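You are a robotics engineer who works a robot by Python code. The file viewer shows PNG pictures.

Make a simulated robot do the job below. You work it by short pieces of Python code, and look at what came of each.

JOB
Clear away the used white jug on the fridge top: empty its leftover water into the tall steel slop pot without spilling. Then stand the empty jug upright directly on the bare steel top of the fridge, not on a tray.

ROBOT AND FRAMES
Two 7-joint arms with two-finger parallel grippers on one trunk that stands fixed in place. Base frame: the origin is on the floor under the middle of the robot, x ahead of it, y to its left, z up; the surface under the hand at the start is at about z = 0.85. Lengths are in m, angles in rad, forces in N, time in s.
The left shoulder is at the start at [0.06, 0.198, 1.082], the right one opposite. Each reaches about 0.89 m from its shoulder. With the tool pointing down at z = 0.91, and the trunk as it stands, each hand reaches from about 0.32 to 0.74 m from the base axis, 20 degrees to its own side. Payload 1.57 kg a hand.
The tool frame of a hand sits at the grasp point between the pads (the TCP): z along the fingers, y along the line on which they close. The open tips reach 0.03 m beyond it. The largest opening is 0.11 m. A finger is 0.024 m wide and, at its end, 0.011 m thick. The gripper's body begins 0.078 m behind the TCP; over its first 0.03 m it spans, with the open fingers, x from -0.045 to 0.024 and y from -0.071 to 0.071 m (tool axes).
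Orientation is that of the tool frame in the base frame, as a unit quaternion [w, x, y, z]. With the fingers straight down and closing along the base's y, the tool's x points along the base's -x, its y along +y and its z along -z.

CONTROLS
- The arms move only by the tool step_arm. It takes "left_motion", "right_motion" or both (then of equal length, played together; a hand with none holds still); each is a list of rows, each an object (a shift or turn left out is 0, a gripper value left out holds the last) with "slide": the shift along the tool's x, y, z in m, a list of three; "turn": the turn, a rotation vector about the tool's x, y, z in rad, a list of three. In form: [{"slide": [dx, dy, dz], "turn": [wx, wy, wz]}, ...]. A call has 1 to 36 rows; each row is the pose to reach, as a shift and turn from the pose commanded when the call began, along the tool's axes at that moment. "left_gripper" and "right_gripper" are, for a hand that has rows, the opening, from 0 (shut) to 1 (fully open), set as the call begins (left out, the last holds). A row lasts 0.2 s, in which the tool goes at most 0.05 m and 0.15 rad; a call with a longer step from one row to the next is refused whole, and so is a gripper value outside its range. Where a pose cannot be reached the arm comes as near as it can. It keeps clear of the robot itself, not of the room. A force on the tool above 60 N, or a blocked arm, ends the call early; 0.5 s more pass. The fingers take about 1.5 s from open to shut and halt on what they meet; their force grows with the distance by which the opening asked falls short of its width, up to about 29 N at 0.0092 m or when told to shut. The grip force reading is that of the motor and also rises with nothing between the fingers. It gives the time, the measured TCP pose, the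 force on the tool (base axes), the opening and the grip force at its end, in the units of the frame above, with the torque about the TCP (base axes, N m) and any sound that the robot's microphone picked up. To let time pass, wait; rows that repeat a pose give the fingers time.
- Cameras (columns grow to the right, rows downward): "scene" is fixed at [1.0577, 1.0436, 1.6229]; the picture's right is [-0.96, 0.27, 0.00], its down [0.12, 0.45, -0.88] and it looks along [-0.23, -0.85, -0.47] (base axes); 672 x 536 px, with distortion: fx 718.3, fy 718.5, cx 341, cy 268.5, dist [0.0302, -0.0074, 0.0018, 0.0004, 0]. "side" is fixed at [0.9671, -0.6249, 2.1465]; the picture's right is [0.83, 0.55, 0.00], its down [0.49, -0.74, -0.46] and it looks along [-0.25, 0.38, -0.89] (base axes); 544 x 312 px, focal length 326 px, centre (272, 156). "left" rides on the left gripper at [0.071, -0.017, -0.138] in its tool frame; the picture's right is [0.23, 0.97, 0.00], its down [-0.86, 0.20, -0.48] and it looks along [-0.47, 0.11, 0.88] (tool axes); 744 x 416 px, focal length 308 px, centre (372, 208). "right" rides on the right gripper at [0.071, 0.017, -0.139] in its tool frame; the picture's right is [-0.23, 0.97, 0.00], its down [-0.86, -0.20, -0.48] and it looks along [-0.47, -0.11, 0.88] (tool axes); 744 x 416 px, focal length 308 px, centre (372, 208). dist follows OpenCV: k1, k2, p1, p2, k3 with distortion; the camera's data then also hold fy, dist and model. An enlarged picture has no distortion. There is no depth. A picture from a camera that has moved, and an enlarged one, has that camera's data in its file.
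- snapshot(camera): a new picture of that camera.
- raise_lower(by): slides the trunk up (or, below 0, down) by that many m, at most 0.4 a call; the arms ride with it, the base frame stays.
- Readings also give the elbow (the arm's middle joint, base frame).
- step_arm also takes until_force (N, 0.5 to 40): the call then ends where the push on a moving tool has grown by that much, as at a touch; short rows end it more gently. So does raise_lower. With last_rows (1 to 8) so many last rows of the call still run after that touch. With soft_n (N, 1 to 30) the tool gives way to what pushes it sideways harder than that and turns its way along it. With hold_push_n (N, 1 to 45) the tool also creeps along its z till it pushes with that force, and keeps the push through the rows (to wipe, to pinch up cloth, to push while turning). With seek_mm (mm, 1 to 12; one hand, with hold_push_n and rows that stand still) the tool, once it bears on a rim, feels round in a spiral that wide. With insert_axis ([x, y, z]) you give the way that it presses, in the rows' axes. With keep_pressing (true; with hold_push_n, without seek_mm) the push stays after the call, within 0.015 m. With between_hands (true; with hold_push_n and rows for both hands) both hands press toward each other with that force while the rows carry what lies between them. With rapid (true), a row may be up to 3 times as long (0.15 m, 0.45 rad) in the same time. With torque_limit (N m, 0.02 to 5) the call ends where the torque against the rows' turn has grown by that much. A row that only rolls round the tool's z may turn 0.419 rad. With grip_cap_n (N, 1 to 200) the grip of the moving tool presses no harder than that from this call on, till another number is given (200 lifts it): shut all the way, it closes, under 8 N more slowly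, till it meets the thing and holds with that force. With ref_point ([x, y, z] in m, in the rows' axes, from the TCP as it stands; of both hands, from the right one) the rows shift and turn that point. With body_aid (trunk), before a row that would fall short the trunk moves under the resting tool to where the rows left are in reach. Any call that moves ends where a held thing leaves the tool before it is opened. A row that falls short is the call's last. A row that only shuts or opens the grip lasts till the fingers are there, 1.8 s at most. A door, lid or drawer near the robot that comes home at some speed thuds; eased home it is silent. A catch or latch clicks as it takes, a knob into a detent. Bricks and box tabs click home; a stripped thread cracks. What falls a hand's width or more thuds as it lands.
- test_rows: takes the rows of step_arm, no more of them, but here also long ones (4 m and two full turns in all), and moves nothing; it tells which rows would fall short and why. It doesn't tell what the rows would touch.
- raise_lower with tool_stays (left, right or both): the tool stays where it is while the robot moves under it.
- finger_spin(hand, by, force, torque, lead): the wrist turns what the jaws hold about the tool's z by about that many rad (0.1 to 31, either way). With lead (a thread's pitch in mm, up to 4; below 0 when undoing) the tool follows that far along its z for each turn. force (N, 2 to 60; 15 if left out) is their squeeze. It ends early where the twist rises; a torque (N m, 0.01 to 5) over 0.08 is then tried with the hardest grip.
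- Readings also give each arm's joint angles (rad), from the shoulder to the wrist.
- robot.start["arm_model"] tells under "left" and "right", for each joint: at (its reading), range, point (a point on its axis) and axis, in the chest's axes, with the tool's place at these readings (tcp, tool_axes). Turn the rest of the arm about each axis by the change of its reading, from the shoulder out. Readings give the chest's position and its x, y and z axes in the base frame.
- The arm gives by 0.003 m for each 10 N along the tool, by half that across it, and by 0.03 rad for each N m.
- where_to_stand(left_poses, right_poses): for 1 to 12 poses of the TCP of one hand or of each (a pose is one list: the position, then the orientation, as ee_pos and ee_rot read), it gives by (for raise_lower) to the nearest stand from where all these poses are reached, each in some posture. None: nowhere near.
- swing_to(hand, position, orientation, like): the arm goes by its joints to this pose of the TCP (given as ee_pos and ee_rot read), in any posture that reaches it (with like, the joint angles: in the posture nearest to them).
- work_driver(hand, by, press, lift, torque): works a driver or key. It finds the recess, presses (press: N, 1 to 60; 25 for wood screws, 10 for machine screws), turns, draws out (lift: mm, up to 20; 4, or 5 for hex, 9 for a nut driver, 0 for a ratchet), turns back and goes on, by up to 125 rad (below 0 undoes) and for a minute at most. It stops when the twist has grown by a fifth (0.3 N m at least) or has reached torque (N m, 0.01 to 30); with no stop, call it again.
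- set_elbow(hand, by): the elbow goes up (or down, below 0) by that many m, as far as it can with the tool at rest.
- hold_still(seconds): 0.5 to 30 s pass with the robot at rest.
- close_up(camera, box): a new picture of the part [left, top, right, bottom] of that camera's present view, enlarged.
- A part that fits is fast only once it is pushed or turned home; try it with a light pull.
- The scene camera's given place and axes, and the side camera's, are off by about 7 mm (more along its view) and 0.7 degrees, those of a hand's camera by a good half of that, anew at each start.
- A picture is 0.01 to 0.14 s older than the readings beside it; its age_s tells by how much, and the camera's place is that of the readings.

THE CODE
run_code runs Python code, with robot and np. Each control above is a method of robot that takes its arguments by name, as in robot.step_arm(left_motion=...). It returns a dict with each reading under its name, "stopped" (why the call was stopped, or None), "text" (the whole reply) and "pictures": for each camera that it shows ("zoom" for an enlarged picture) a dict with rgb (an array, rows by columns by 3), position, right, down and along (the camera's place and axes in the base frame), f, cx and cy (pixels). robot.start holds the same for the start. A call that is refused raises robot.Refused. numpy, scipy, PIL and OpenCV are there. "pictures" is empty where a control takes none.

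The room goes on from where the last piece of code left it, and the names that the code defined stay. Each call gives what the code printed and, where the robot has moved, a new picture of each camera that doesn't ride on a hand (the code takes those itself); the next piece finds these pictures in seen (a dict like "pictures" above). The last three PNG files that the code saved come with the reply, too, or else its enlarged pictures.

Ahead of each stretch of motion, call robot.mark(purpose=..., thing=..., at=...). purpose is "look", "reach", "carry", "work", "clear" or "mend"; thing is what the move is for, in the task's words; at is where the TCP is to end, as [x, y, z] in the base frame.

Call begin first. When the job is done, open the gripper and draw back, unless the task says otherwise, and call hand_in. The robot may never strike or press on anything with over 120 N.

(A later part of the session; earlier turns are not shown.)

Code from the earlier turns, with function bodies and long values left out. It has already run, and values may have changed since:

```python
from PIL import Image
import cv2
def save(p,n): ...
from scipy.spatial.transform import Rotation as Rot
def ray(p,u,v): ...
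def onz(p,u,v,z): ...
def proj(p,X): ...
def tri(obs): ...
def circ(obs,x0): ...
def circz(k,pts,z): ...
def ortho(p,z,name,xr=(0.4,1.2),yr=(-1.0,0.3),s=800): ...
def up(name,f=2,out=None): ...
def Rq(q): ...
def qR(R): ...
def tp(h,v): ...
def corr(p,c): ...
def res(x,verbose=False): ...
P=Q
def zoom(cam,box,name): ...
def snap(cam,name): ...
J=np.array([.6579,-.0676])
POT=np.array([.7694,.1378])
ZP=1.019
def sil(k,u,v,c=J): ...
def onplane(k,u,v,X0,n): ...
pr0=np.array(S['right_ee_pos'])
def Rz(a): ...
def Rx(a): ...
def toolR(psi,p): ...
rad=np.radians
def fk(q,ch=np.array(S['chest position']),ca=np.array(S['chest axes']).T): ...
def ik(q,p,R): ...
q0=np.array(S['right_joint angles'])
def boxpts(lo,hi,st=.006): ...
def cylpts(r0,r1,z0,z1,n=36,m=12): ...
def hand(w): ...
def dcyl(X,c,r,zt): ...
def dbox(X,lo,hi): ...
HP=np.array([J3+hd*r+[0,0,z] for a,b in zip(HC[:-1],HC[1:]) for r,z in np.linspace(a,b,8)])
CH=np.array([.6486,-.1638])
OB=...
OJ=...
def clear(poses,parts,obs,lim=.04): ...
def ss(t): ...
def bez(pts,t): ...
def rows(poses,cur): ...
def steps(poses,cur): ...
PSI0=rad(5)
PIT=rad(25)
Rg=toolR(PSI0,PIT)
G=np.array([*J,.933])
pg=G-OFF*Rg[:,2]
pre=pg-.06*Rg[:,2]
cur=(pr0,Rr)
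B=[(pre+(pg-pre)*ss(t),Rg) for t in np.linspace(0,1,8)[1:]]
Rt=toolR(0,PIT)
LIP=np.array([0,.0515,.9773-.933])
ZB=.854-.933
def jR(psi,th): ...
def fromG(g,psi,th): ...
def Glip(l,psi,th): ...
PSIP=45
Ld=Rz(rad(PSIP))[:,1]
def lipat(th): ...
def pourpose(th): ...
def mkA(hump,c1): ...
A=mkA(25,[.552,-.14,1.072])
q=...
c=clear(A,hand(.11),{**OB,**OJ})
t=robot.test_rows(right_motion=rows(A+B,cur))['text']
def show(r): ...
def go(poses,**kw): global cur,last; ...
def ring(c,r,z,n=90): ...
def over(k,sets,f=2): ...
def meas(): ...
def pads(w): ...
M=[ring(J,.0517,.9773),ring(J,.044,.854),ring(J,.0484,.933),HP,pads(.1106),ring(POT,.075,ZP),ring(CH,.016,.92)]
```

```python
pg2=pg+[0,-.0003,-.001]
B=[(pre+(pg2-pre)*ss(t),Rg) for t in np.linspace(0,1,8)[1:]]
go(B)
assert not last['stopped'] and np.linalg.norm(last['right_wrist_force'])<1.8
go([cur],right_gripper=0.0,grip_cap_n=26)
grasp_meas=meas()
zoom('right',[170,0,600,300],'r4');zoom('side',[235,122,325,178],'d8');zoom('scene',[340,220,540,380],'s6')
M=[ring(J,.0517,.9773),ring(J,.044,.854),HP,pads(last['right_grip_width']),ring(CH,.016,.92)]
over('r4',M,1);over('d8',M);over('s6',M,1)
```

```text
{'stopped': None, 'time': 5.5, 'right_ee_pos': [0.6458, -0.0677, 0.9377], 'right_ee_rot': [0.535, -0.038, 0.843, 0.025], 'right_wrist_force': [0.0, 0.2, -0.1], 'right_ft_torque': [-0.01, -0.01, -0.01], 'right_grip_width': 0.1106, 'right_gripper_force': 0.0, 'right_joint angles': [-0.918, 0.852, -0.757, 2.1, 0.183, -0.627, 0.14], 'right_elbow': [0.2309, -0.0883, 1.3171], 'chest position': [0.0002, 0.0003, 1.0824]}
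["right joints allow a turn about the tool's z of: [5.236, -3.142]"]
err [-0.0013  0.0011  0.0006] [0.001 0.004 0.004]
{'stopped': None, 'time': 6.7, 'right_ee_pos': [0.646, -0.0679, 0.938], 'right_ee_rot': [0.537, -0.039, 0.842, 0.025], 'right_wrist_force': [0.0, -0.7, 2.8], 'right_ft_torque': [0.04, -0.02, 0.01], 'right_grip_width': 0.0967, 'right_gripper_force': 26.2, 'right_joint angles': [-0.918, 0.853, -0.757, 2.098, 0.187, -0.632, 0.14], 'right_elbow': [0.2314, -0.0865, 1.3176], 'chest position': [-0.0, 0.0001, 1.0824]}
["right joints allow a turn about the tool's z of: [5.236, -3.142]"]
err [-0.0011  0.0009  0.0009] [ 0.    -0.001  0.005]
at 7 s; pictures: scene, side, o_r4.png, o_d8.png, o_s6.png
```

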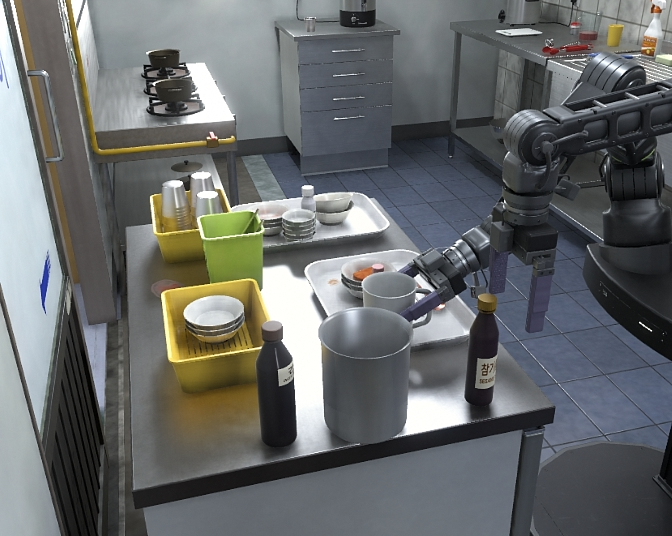

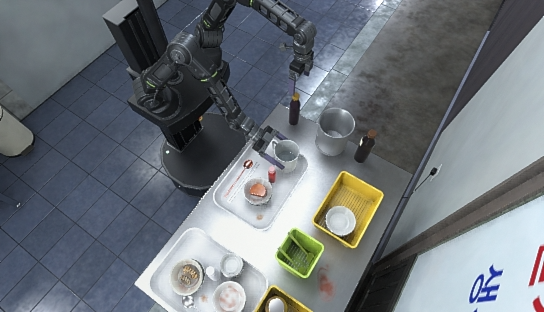

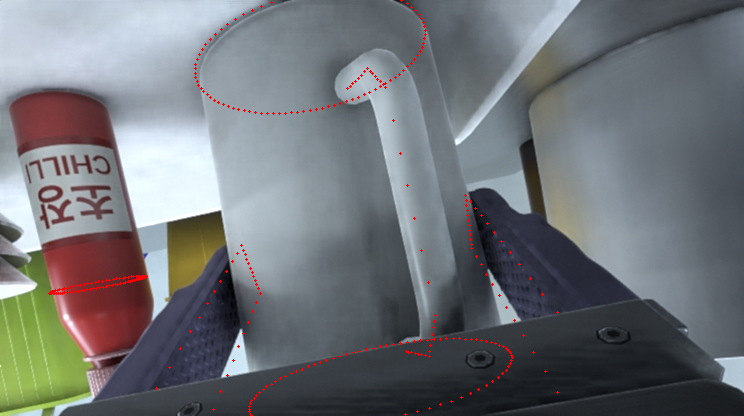

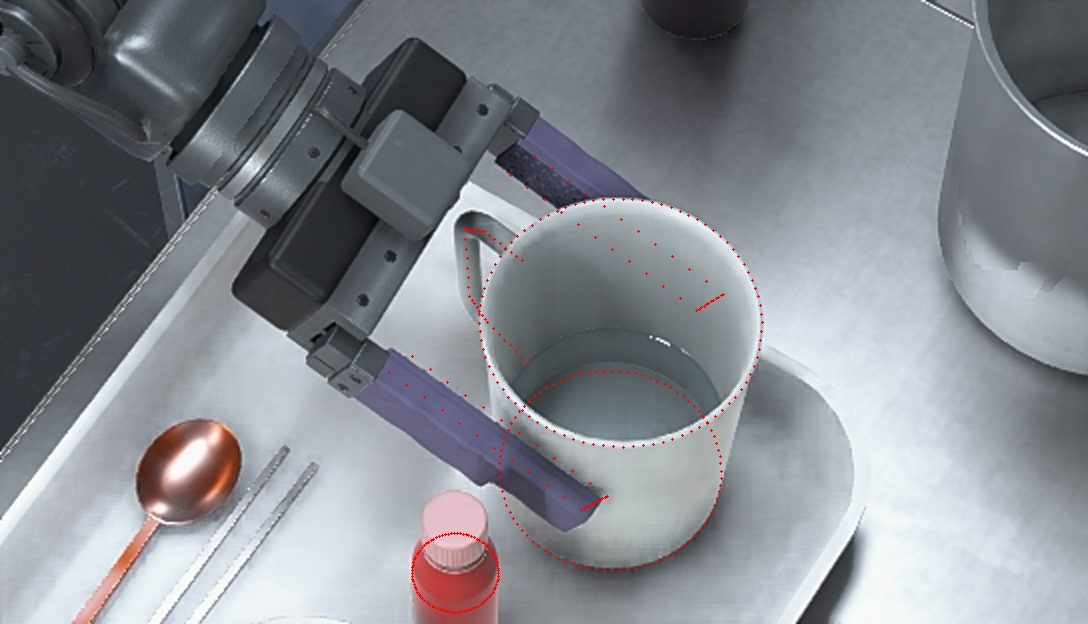

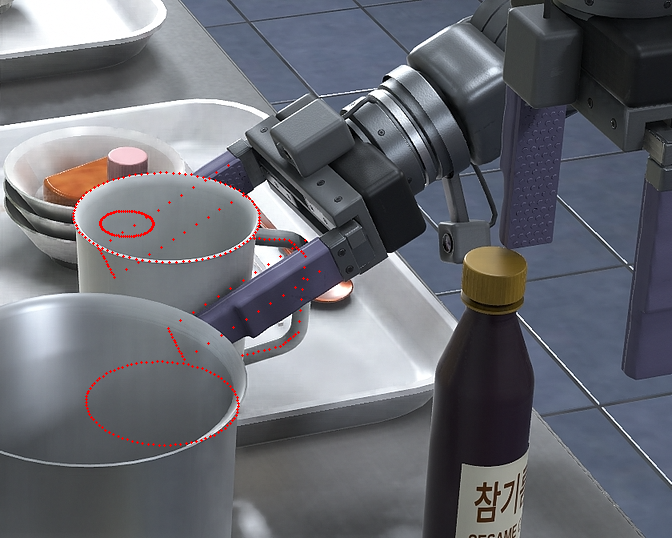

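```python
tj=Rz(PSI0).T@(grasp_meas[0]-G); tj[1]=0; print(tj)
jugT=(np.vstack([cylpts(.044,.0517,ZB,LIP[2],48,22),(HP-G)@Rz(PSI0)])-tj)@Rt
parts={**hand(.097),'jug':jugT}
def lipat(th):
    back=np.interp(th,[40,45,60,90,112],[.04,.034,.022,.016,.012]);h=np.interp(th,[40,45,55,65,80,90,112],[.073,.067,.056,.048,.039,.037,.039])
    return np.array([*POT,ZP+h])-back*Ld
TH0=42;G42=Glip(lipat(TH0),PSIP,TH0)
carry=[]
for t in np.linspace(0,1,25)[1:]:
    s_=ss(t);carry.append(fromG(bez([G,G+[0,0,.08],G+[0.01,0,.15],G42+[-.03,-.07,.005],G42],s_),5+(PSIP-5)*ss((t-.2)/.8),TH0*ss((t-.35)/.65)))
print(steps(carry,cur));c=clear(carry[5:],parts,OB);print(c);print(np.array([p for p,R in carry[:8]]).round(3))
t=robot.test_rows(right_motion=rows(carry[1::2]+[pourpose(th) for th in range(46,113,6)],cur))['text'];print(t)
assert min(v[0] for v in c.values())>.012 and 'every row' in t
robot.mark(purpose='carry',thing='white jug',at=carry[-1][0].tolist())
go(carry)
def jugM():
    p,R=meas();X=np.vstack([ring([0,0],.0515,LIP[2]),ring([0,0],.044,ZB),(HP-G)@Rz(PSI0)])
    return ((X-tj)@Rt)@R.T+p
def look(n):
    zoom('right',[170,0,600,300],'r'+n);zoom('side',[285,95,405,175],'d'+n);zoom('scene',[250,180,480,380],'s'+n)
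    M=[jugM(),ring(POT,.075,ZP)]
    over('r'+n,M,1);over('d'+n,M);over('s'+n,M,1)
look('10')
```

```text
[-0.01188086  0.          0.005     ]
(array([0.003, 0.005, 0.007, 0.01 , 0.012, 0.013, 0.014, 0.015, 0.016,
       0.017, 0.018, 0.019, 0.021, 0.022, 0.022, 0.021, 0.02 , 0.018,
       0.016, 0.013, 0.01 , 0.007, 0.004, 0.002]), array([0.   , 0.   , 0.   , 0.   , 0.   , 0.008, 0.018, 0.026, 0.034,
       0.044, 0.056, 0.067, 0.076, 0.082, 0.086, 0.088, 0.087, 0.084,
       0.078, 0.07 , 0.059, 0.045, 0.029, 0.01 ]))
{('fing', 'chilli'): (0.0173, 0), ('jug', 'chilli'): (0.0339, 0), ('jug', 'tray'): (0.0229, 0), ('fing', 'pot'): (0.0185, 18), ('jug', 'pot'): (0.024, 18)}
[[ 0.646 -0.069  0.94 ]
 [ 0.646 -0.069  0.944]
 [ 0.646 -0.069  0.952]
 [ 0.647 -0.069  0.961]
 [ 0.647 -0.068  0.973]
 [ 0.649 -0.068  0.986]
 [ 0.652 -0.067  1.   ]
 [ 0.657 -0.066  1.014]]
every row is in reach
{'stopped': None, 'time': 12.1, 'right_ee_pos': [0.8312, 0.0597, 1.095], 'right_ee_rot': [0.579, -0.48, 0.653, -0.083], 'right_wrist_force': [0.2, 0.2, -3.6], 'right_ft_torque': [0.04, 0.06, -0.01], 'right_grip_width': 0.0967, 'right_gripper_force': 25.4, 'right_joint angles': [-0.197, 0.963, 0.182, 1.065, -0.949, 0.024, -0.332], 'right_elbow': [0.3256, -0.1899, 1.2409], 'chest position': [0.002, -0.0002, 1.0832]}
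["right joints allow a turn about the tool's z of: [5.585, -2.967]"]
err [-0.002   0.0025  0.0001] [0.004 0.003 0.007]
at 12 s; pictures: scene, side, o_r10.png, o_d10.png, o_s10.png
```

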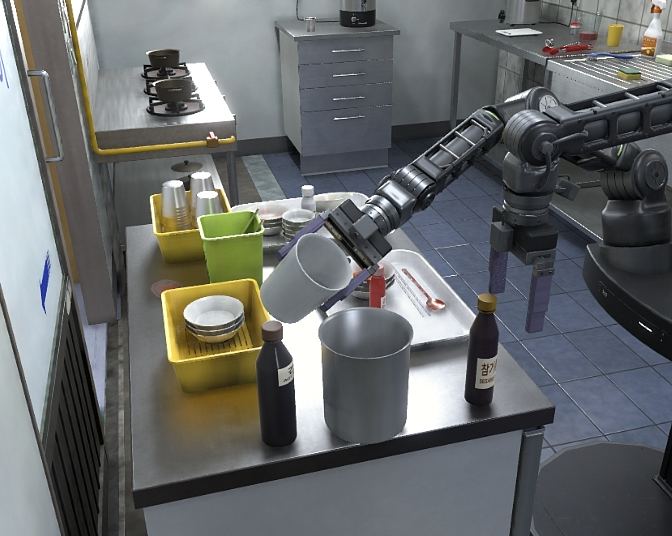

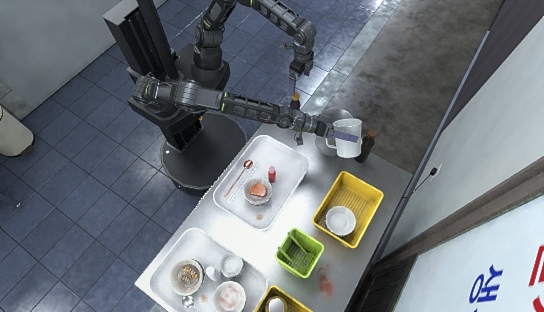

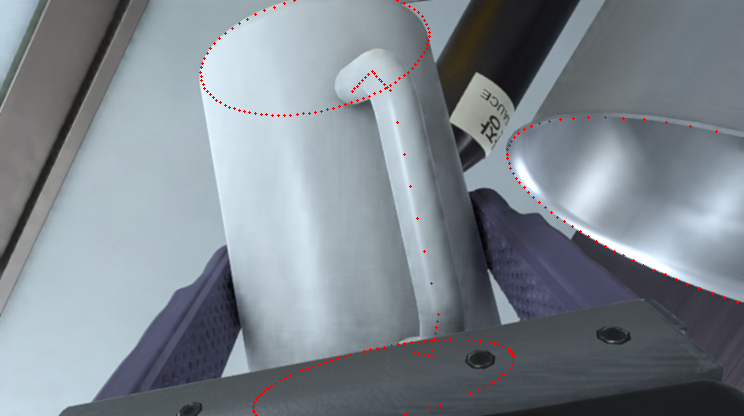

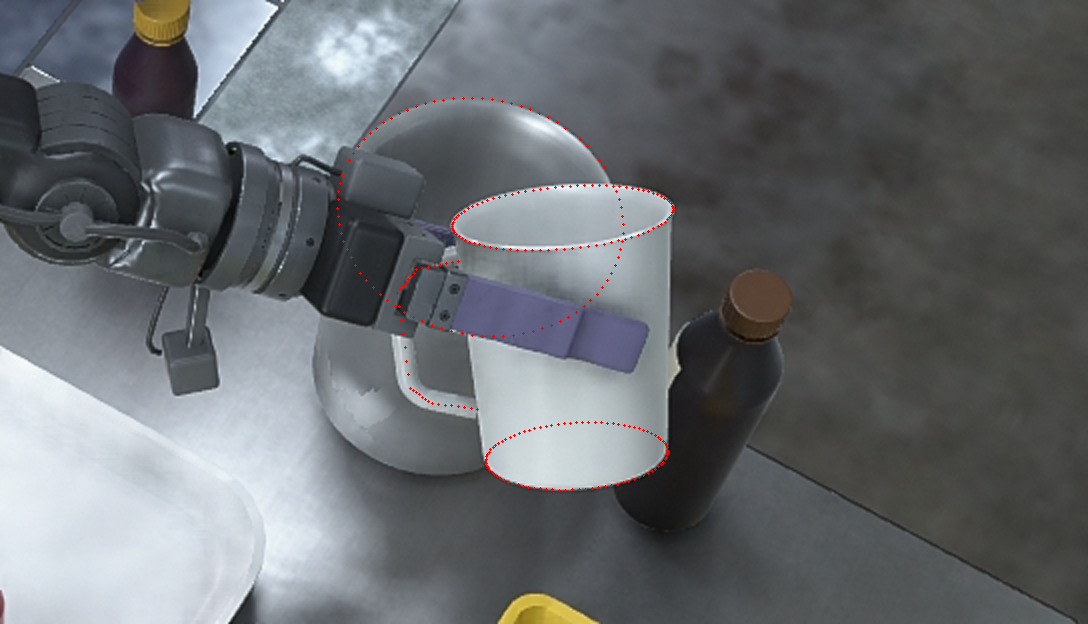

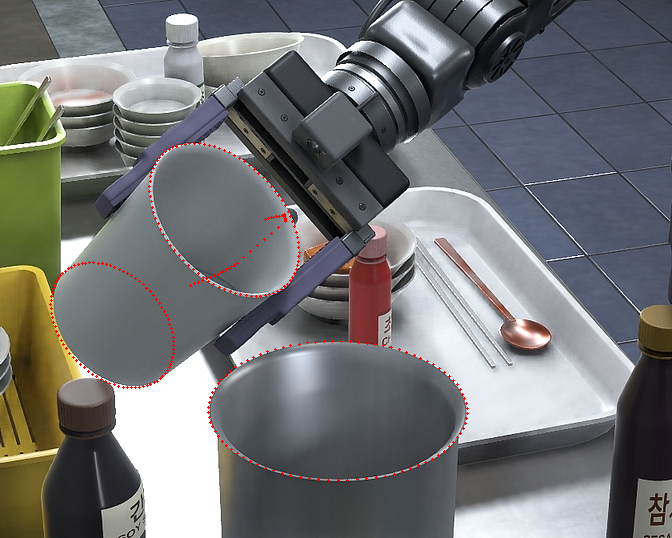

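```python
from scipy.interpolate import PchipInterpolator
ths=PchipInterpolator([0,1,3,8,29,34,36],[42,42.8,46.5,58,93,107,110])(np.arange(1,37))
pour=[pourpose(th) for th in ths]
c=clear(pour,parts,OB,.06);print(c)
q=np.array(last['right_joint angles'])
for i,(p,R) in enumerate(pour):
    q=ik(q,p,R)
    if i%5==0: print(q.round(2),fk(q)[2][3].round(2))
t=robot.test_rows(right_motion=rows(pour,cur))['text'];print(t)
assert min(v[0] for v in c.values())>.011 and 'every row' in t and q[5]<0 and fk(q)[2][3][1]<.08
robot.mark(purpose='work',thing='leftover water from the white jug into the steel slop pot',at=pour[-1][0].tolist())
go(pour)
zoom('scene',[270,220,440,380],'s11')
if not last['stopped']:
    last=robot.hold_still(seconds=2.0);show(last)
zoom('scene',[270,220,440,380],'s12');snap('right','r12')
```

```text
{('fing', 'pot'): (0.0134, 6), ('body', 'pot'): (0.0143, 35), ('jug', 'pot'): (0.0222, 6), ('jug', 'soy'): (0.0492, 3), ('wrist', 'lhand'): (0.0448, 35), ('wrist', 'pot'): (0.0584, 35), ('wrist', 'ses'): (0.0525, 35), ('body', 'lhand'): (0.0562, 35)}
[-0.2   0.99  0.19  1.03 -0.96  0.03 -0.34] [ 0.33 -0.19  1.23]
[-0.54  1.   -0.4   1.13 -0.69 -0.2  -0.33] [ 0.3  -0.12  1.26]
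[-0.73  1.07 -0.69  1.2  -0.43 -0.33 -0.49] [ 0.29 -0.08  1.26]
[-0.82  1.14 -0.84  1.24 -0.29 -0.41 -0.61] [ 0.28 -0.05  1.25]
[-0.89  1.2  -0.95  1.27 -0.17 -0.48 -0.71] [ 0.27 -0.03  1.24]
[-0.95  1.28 -1.05  1.3  -0.05 -0.55 -0.82] [ 0.26 -0.01  1.23]
[-1.02  1.38 -1.16  1.33  0.09 -0.63 -0.97] [0.25 0.01 1.21]
[-1.06  1.48 -1.25  1.35  0.21 -0.71 -1.12] [0.24 0.03 1.19]
every row is in reach
{'stopped': None, 'time': 20.5, 'right_ee_pos': [0.7831, 0.1065, 1.1201], 'right_ee_rot': [-0.551, 0.592, -0.276, 0.52], 'right_wrist_force': [0.1, -1.1, -0.6], 'right_ft_torque': [0.01, 0.07, -0.02], 'right_grip_width': 0.0964, 'right_gripper_force': 24.8, 'right_joint angles': [-1.073, 1.464, -1.246, 1.381, 0.201, -0.728, -1.117], 'right_elbow': [0.2372, 0.0333, 1.187], 'chest position': [0.0032, 0.0005, 1.0815]}
["right joints allow a turn about the tool's z of: [6.283, -2.793]"]
err [-0.0003 -0.0005  0.0004] [-0.    -0.003  0.005]
{'stopped': None, 'time': 22.5, 'right_ee_pos': [0.7831, 0.1066, 1.1201], 'right_ee_rot': [-0.551, 0.591, -0.276, 0.52], 'right_wrist_force': [0.1, -0.4, -1.9], 'right_ft_torque': [0.04, 0.01, -0.01], 'right_grip_width': 0.0964, 'right_gripper_force': 25.4, 'right_joint angles': [-1.073, 1.464, -1.246, 1.381, 0.201, -0.728, -1.117], 'right_elbow': [0.2372, 0.0333, 1.187], 'chest position': [0.0031, 0.0005, 1.0815]}
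[]
at 22 s; pictures: scene, side, s11.png, s12.png, r12.png
```

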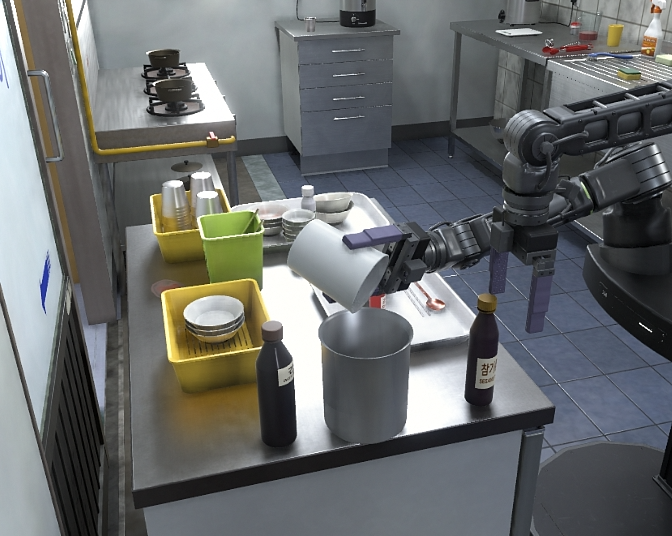

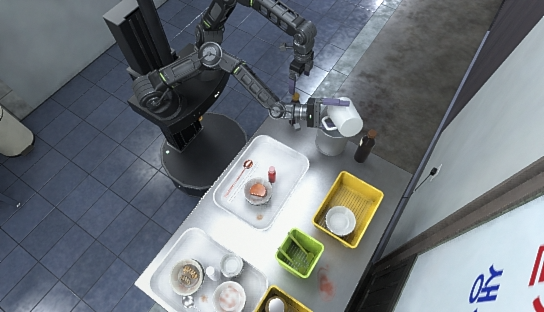

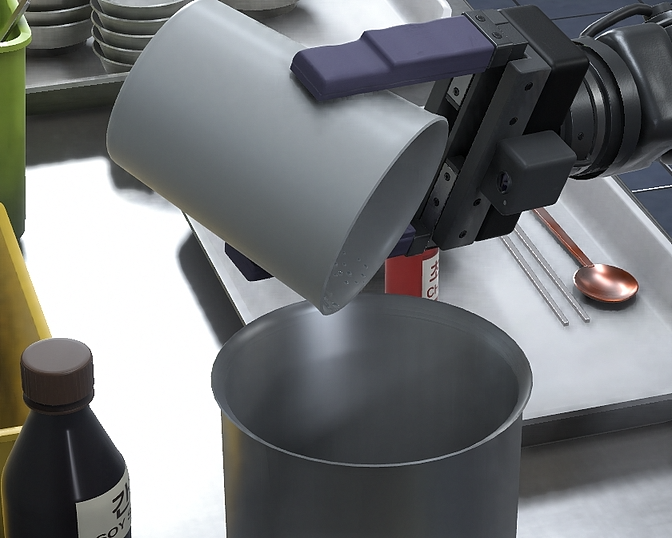

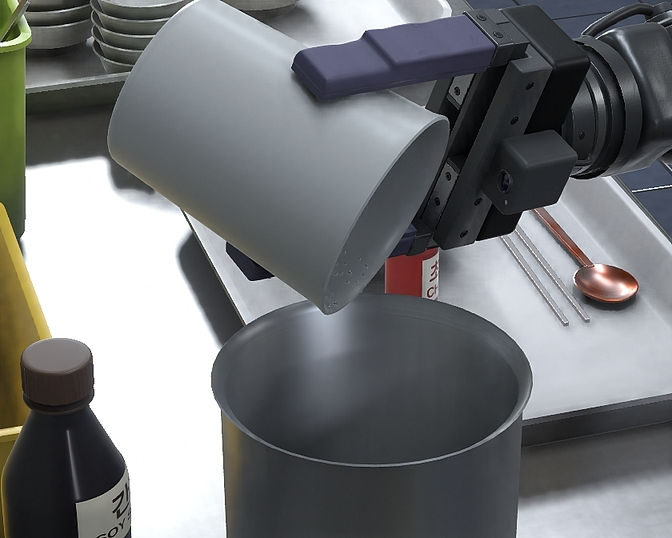

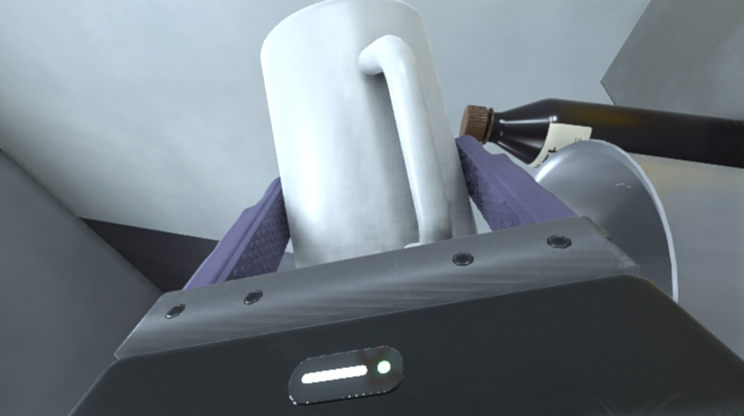

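```python
po={**hand(.1106),'jug':jugT};best=[]
for x in np.arange(.636,.655,.003):
  for y in np.arange(.056,.072,.003):
    for psi in (30,35,40,45):
        c=clear([fromG([x,y,.929+dz],psi,0) for dz in (0,.02)],{k:po[k] for k in ('fing','jug','body')},{k:OB[k] for k in ('pot','ses','tray')})
        best.append((min(v[0] for v in c.values()),round(x,3),round(y,3),psi))
best.sort(reverse=True);print(best[:10])
PL=np.array([.645,.063]);PSIL=38
G110=Glip(lipat(110),PSIP,110);Gh=np.array([*PL,.929+.012])
back=[]
for t in np.linspace(0,1,31)[1:]:
    s_=ss(t);back.append(fromG(bez([G110,G110+[.035,-.03,.0],[.76,0.0,1.13],[.66,.0,1.08],[PL[0]-.008,PL[1]-.005,1.03],Gh],s_),PSIP+(PSIL-PSIP)*ss(t/.5)-6*np.sin(np.pi*s_),110*(1-ss(t/.68))))
print(steps(back,cur));print(clear(back,parts,OB))
q=np.array(last['right_joint angles'])
for i,(p,R) in enumerate(back):
    q=ik(q,p,R)
    if i%2==1: print(p.round(3),q.round(2),fk(q)[2][3].round(2))
print(robot.test_rows(right_motion=rows(back,cur))['text'])
zoom('side',[270,100,390,190],'d13');over('d13',[ring(PL,.044,.85),jugM()])
```

```text
[(0.0186, np.float64(0.648), np.float64(0.065), 45), (0.0174, np.float64(0.651), np.float64(0.065), 35), (0.0173, np.float64(0.651), np.float64(0.065), 45), (0.0173, np.float64(0.651), np.float64(0.065), 40), (0.0172, np.float64(0.648), np.float64(0.065), 40), (0.017, np.float64(0.645), np.float64(0.065), 45), (0.0162, np.float64(0.654), np.float64(0.062), 45), (0.0162, np.float64(0.654), np.float64(0.062), 40), (0.0162, np.float64(0.654), np.float64(0.062), 35), (0.0162, np.float64(0.654), np.float64(0.062), 30)]
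(array([0.001, 0.002, 0.003, 0.004, 0.005, 0.006, 0.008, 0.009, 0.011,
       0.012, 0.014, 0.015, 0.016, 0.016, 0.017, 0.017, 0.017, 0.016,
       0.016, 0.016, 0.015, 0.015, 0.014, 0.013, 0.012, 0.01 , 0.009,
       0.007, 0.004, 0.001]), array([0.014, 0.039, 0.062, 0.082, 0.099, 0.113, 0.124, 0.133, 0.139,
       0.142, 0.142, 0.14 , 0.134, 0.127, 0.116, 0.103, 0.087, 0.069,
       0.048, 0.026, 0.011, 0.011, 0.011, 0.01 , 0.009, 0.008, 0.007,
       0.005, 0.003, 0.001]))
{('fing', 'pot'): (0.0252, 0), ('body', 'pot'): (0.0147, 0), ('jug', 'pot'): (0.0155, 14), ('fing', 'ses'): (0.0232, 27), ('jug', 'tray'): (0.0171, 25), ('jug', 'ses'): (0.0366, 27), ('cam', 'tray'): (0.0349, 29)}
[0.785 0.105 1.12 ] [-1.06  1.45 -1.23  1.35  0.2  -0.68 -1.09] [0.24 0.03 1.19]
[0.789 0.099 1.121] [-1.05  1.38 -1.18  1.35  0.16 -0.59 -1.02] [0.24 0.02 1.21]
[0.791 0.088 1.122] [-1.04  1.27 -1.09  1.35  0.1  -0.47 -0.91] [0.24 0.   1.24]
[0.785 0.073 1.122] [-1.01  1.13 -0.98  1.38  0.03 -0.35 -0.8 ] [ 0.24 -0.03  1.27]
[0.771 0.055 1.121] [-0.95  0.96 -0.83  1.44 -0.01 -0.25 -0.69] [ 0.23 -0.06  1.3 ]
[0.749 0.038 1.115] [-0.86  0.78 -0.67  1.54 -0.04 -0.18 -0.6 ] [ 0.23 -0.11  1.33]
[0.721 0.026 1.104] [-0.72  0.63 -0.46  1.65 -0.06 -0.16 -0.5 ] [ 0.23 -0.16  1.34]
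[0.693 0.021 1.087] [-0.5   0.53 -0.21  1.76 -0.12 -0.16 -0.39] [ 0.23 -0.21  1.34]
[0.668 0.024 1.065] [-0.3   0.5   0.01  1.86 -0.2  -0.2  -0.28] [ 0.23 -0.24  1.34]
[0.65  0.032 1.04 ] [-0.2   0.51  0.1   1.93 -0.25 -0.26 -0.22] [ 0.24 -0.25  1.33]
[0.64  0.041 1.014] [-0.2   0.55  0.1   1.96 -0.27 -0.33 -0.23] [ 0.25 -0.24  1.32]
[0.635 0.049 0.988] [-0.18  0.61  0.11  1.97 -0.29 -0.39 -0.23] [ 0.26 -0.24  1.31]
[0.634 0.053 0.967] [-0.16  0.67  0.12  1.96 -0.33 -0.43 -0.23] [ 0.27 -0.24  1.3 ]
[0.635 0.055 0.952] [-0.14  0.71  0.12  1.95 -0.35 -0.45 -0.23] [ 0.28 -0.24  1.29]
[0.636 0.056 0.946] [-0.14  0.72  0.12  1.95 -0.37 -0.46 -0.23] [ 0.29 -0.24  1.29]
every row is in reach
at 22 s; pictures: scene, side, d13.png, o_d13.png
```

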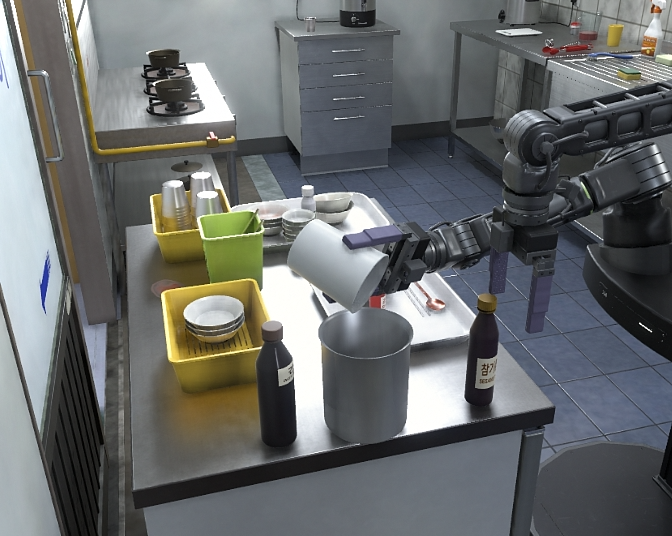

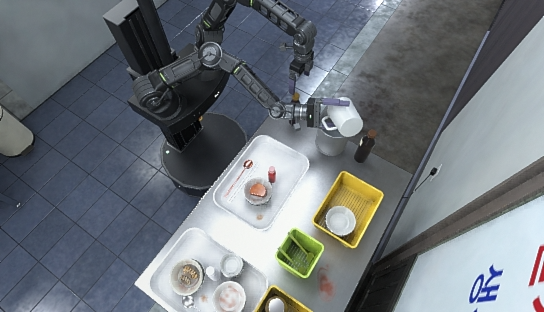

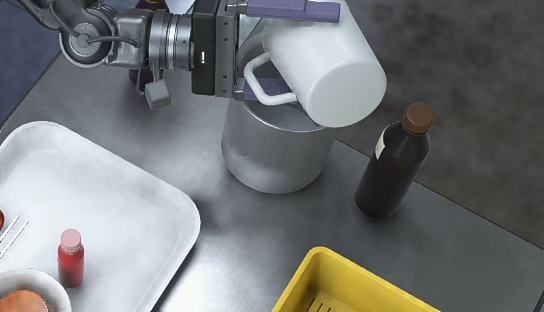

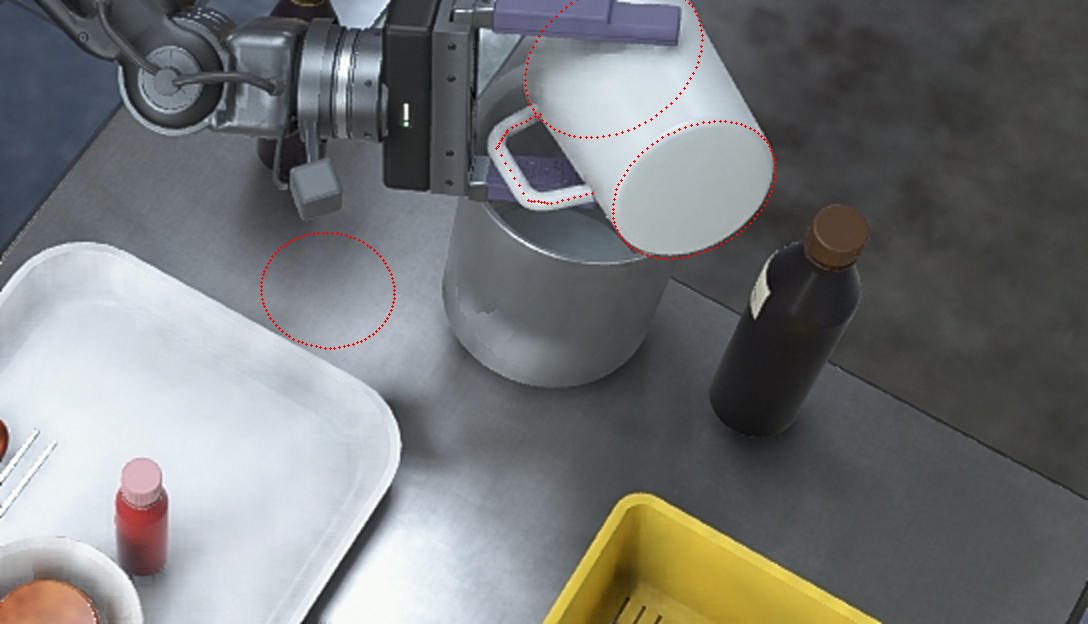

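```python
PL=np.array([.647,.064]);PSIL=40;Gh=np.array([*PL,.929+.010])
back=[]
for t in np.linspace(0,1,31)[1:]:
    s_=ss(t);back.append(fromG(bez([G110,G110+[.035,-.03,.005],[.76,-.005,1.14],[.66,-.015,1.09],[PL[0]-.01,PL[1]-.003,1.035],Gh],s_),PSIP+(PSIL-PSIP)*ss(t/.5)-7*np.sin(np.pi*s_),110*(1-ss(t/.68))))
c=clear(back,parts,OB);print(c,steps(back,cur)[1].max())
t=robot.test_rows(right_motion=rows(back,cur))['text'];print(t)
assert min(v[0] for v in c.values())>.013 and 'every row' in t
robot.mark(purpose='carry',thing='empty white jug',at=fromG([*PL,.929],PSIL,0)[0].tolist())
go(back)
assert not last['stopped'] and np.linalg.norm(meas()[0]-back[-1][0])<.005
go([fromG([*PL,z],PSIL,0) for z in np.arange(.937,.9235,-.0015)],until_force=3.0)
zoom('right',[170,0,600,300],'r14');zoom('side',[260,95,370,175],'d14');zoom('scene',[320,270,520,450],'s14')
M=[jugM()];over('r14',M,1);over('d14',M);over('s14',M,1)
print(jugM()[90:180].mean(0))
```

```text
{('fing', 'pot'): (0.0253, 0), ('body', 'pot'): (0.0148, 0), ('jug', 'pot'): (0.0177, 26), ('fing', 'ses'): (0.0239, 27), ('jug', 'tray'): (0.0181, 25), ('jug', 'ses'): (0.0372, 27), ('cam', 'tray'): (0.0329, 29)} 0.142
every row is in reach
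{'stopped': None, 'time': 29.3, 'right_ee_pos': [0.6368, 0.0575, 0.9428], 'right_ee_rot': [0.502, -0.291, 0.793, 0.185], 'right_wrist_force': [0.3, -0.6, -1.6], 'right_ft_torque': [-0.02, 0.01, -0.01], 'right_grip_width': 0.0964, 'right_gripper_force': 24.7, 'right_joint angles': [-0.061, 0.723, 0.194, 1.941, -0.429, -0.426, -0.237], 'right_elbow': [0.2872, -0.2505, 1.2844], 'chest position': [0.0024, -0.0003, 1.0805]}
["right joints allow a turn about the tool's z of: [5.76, -4.712]"]
err [-0.0011  0.0011 -0.0012] [-0.002  0.005  0.006]
{'stopped': "stopped in row 9 (right hand): the force on the tool changed by as much as was asked; the commanded pose now lies on the row's line, as far along as the tool got", 'time': 31.5, 'right_ee_pos': [0.6376, 0.0564, 0.935], 'right_ee_rot': [0.505, -0.289, 0.792, 0.184], 'right_wrist_force': [-0.1, -1.2, 0.0], 'right_ft_torque': [-0.02, -0.09, -0.07], 'right_grip_width': 0.0964, 'right_gripper_force': 25.4, 'right_joint angles': [-0.056, 0.749, 0.188, 1.936, -0.436, -0.452, -0.244], 'right_elbow': [0.2931, -0.2449, 1.2788], 'chest position': [0.0023, -0.0003, 1.0805]}
["right joints allow a turn about the tool's z of: [5.76, -4.712]", "stopped in row 9 (right hand): the force on the tool changed by as much as was asked; the commanded pose now lies on the row's line, as far along as the tool got"]
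err [-0.0003  0.      0.0065] [ 0.    -0.001  0.001]
[0.64712906 0.06437033 0.85100785]
at 32 s; pictures: scene, side, o_r14.png, o_d14.png, o_s14.png
```

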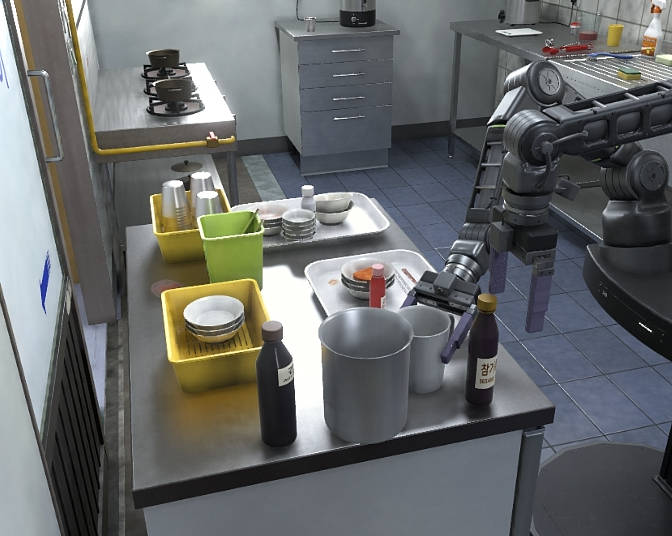

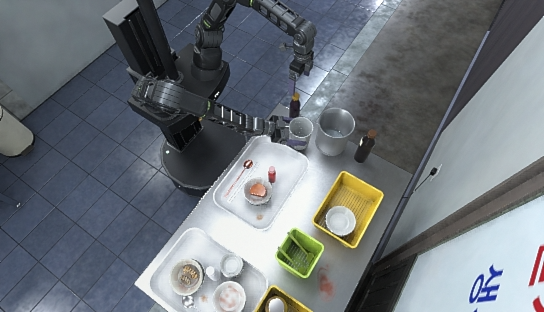

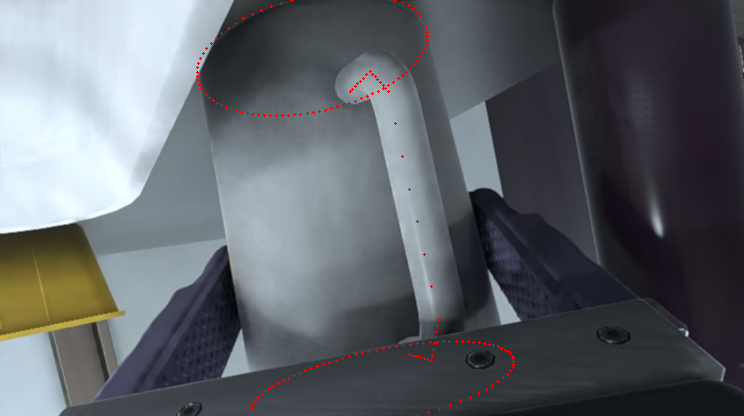

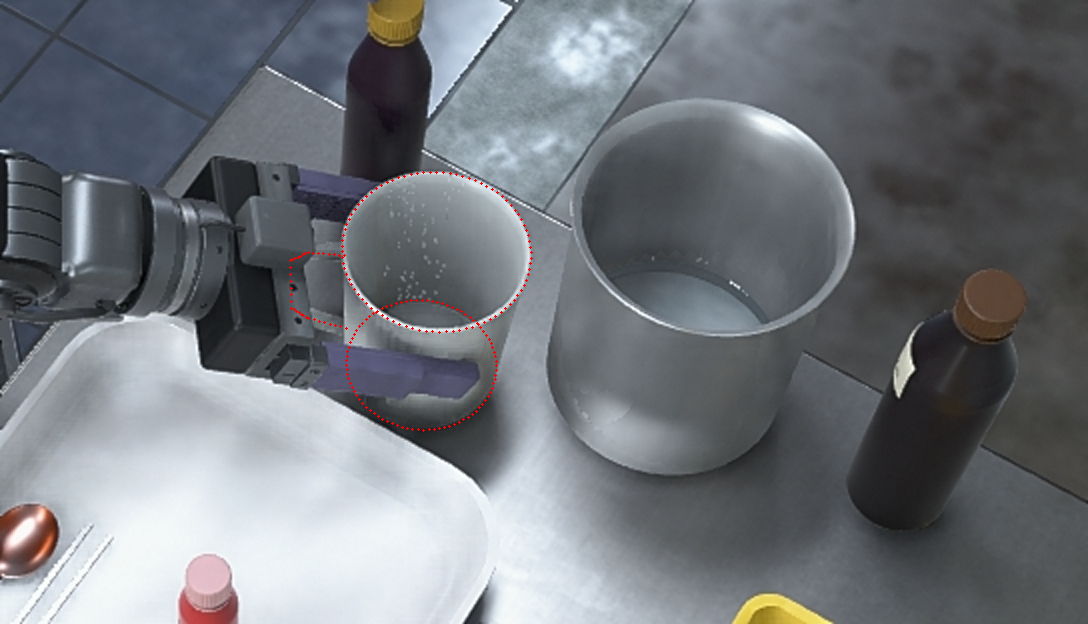

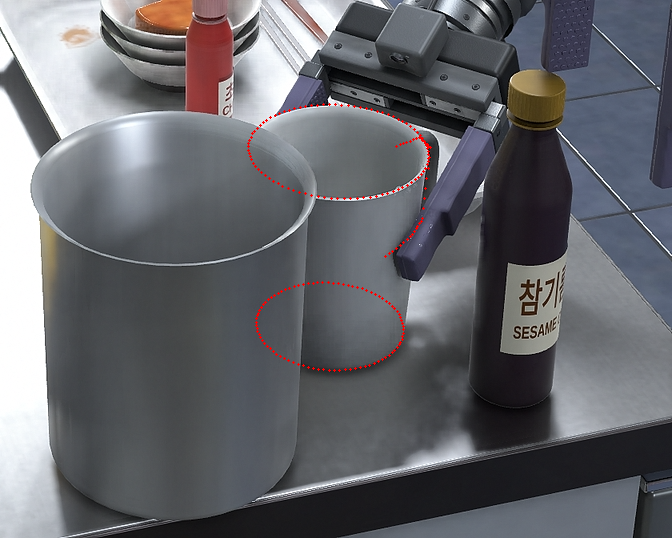

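```python
p0,R0=cur;z=R0[:,2]
ret=[(bez([p0,p0-.07*z,p0-.11*z,p0-.14*z+[0,-.01,.03]],ss(t)),R0) for t in np.linspace(0,1,11)[1:]]
OJ2={'jug':lambda X:dcyl(X,PL,.044+(np.clip(X[:,2],.85,.973)-.85)/.123*.0075,.975)}
c=clear([cur]+ret,hand(.1106),{**OB,**OJ2});print(c)
t=robot.test_rows(right_motion=rows(ret,cur))['text'];print(t)
assert min(v[0] for v in c.values())>.004 and 'every row' in t
robot.mark(purpose='clear',thing='empty white jug',at=ret[-1][0].tolist())
go([cur],right_gripper=1.0)
assert last['right_grip_width']>.108
go(ret)
zoom('side',[250,90,390,190],'d15');up('d15');zoom('scene',[240,240,540,470],'s15');snap('right','r15')
```

```text
{('fing', 'ses'): (0.0171, 0), ('fing', 'tray'): (0.0381, 0), ('fing', 'jug'): (0.0054, 1), ('body', 'jug'): (0.0254, 0), ('cam', 'tray'): (0.0238, 0)}
every row is in reach
{'stopped': None, 'time': 32.7, 'right_ee_pos': [0.6374, 0.0567, 0.9341], 'right_ee_rot': [0.504, -0.29, 0.793, 0.185], 'right_wrist_force': [0.0, 0.3, -0.4], 'right_ft_torque': [0.0, 0.01, 0.0], 'right_grip_width': 0.1103, 'right_gripper_force': 0.1, 'right_joint angles': [-0.058, 0.749, 0.188, 1.934, -0.435, -0.45, -0.244], 'right_elbow': [0.2931, -0.2449, 1.2788], 'chest position': [0.0024, -0.0003, 1.0805]}
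["right joints allow a turn about the tool's z of: [5.76, -4.712]"]
err [-0.0002  0.0003 -0.0009] [-0.     0.003  0.002]
{'stopped': None, 'time': 35.2, 'right_ee_pos': [0.539, -0.0361, 1.0252], 'right_ee_rot': [0.504, -0.29, 0.793, 0.185], 'right_wrist_force': [-1.0, -0.5, -0.7], 'right_ft_torque': [0.02, 0.0, 0.01], 'right_grip_width': 0.1103, 'right_gripper_force': 0.1, 'right_joint angles': [0.223, 0.206, 0.353, 2.358, -0.796, -0.393, 0.115], 'right_elbow': [0.1593, -0.3083, 1.3553], 'chest position': [0.0019, -0.0006, 1.0805]}
["right joints allow a turn about the tool's z of: [5.76, -3.316]"]
err [-0.0015 -0.0008  0.0011] [-0.     0.003  0.002]
at 35 s; pictures: scene, side, d15.png, s15.png, r15.png
```

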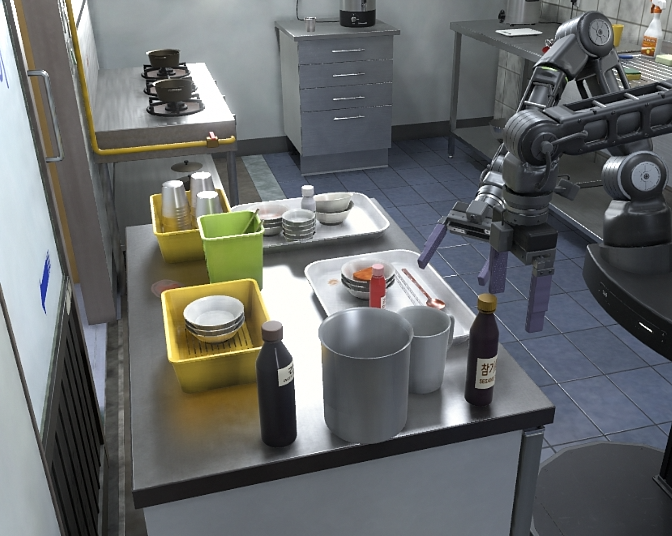

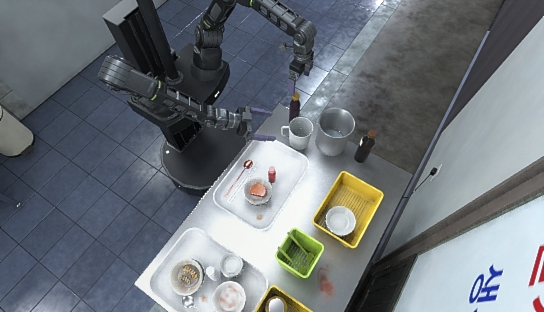

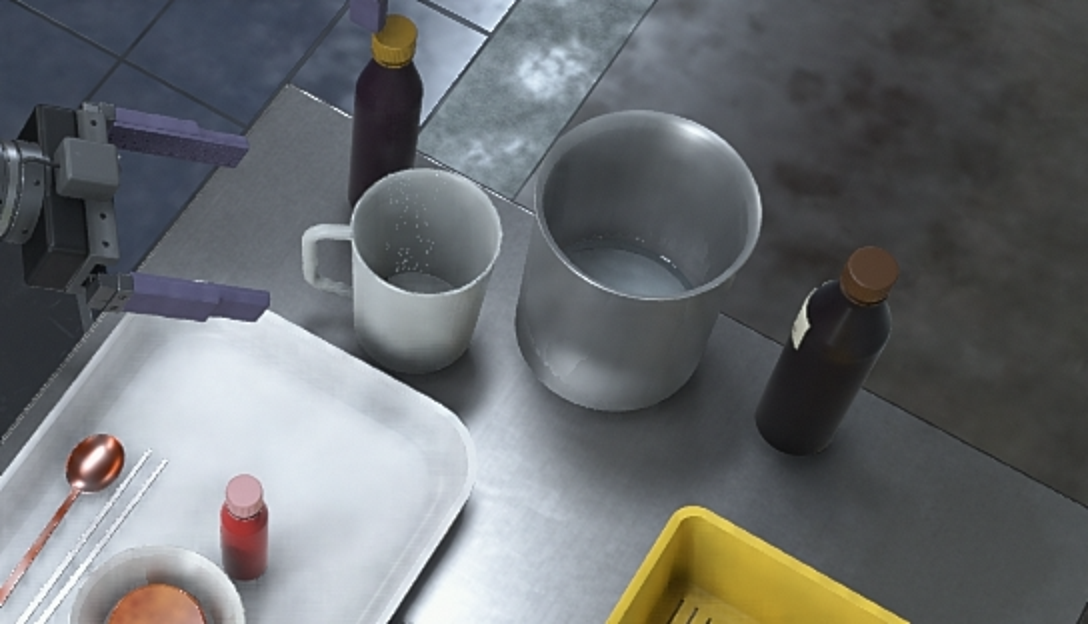

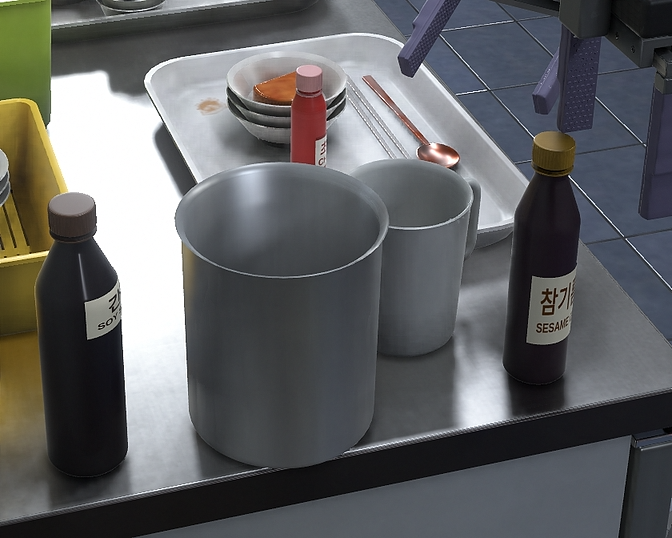

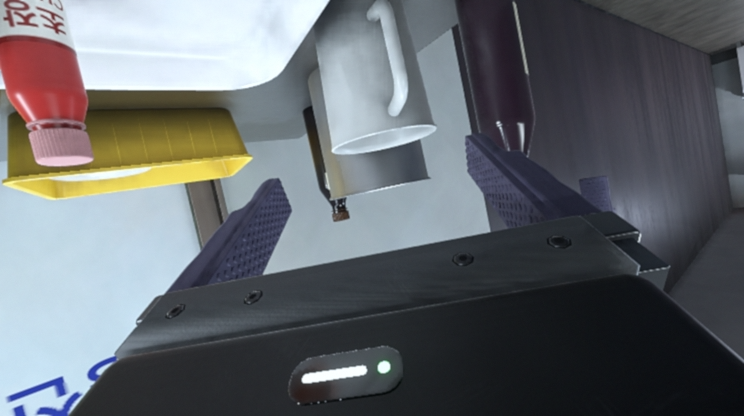

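Request:
hand_in()

```text
Handed in.
```

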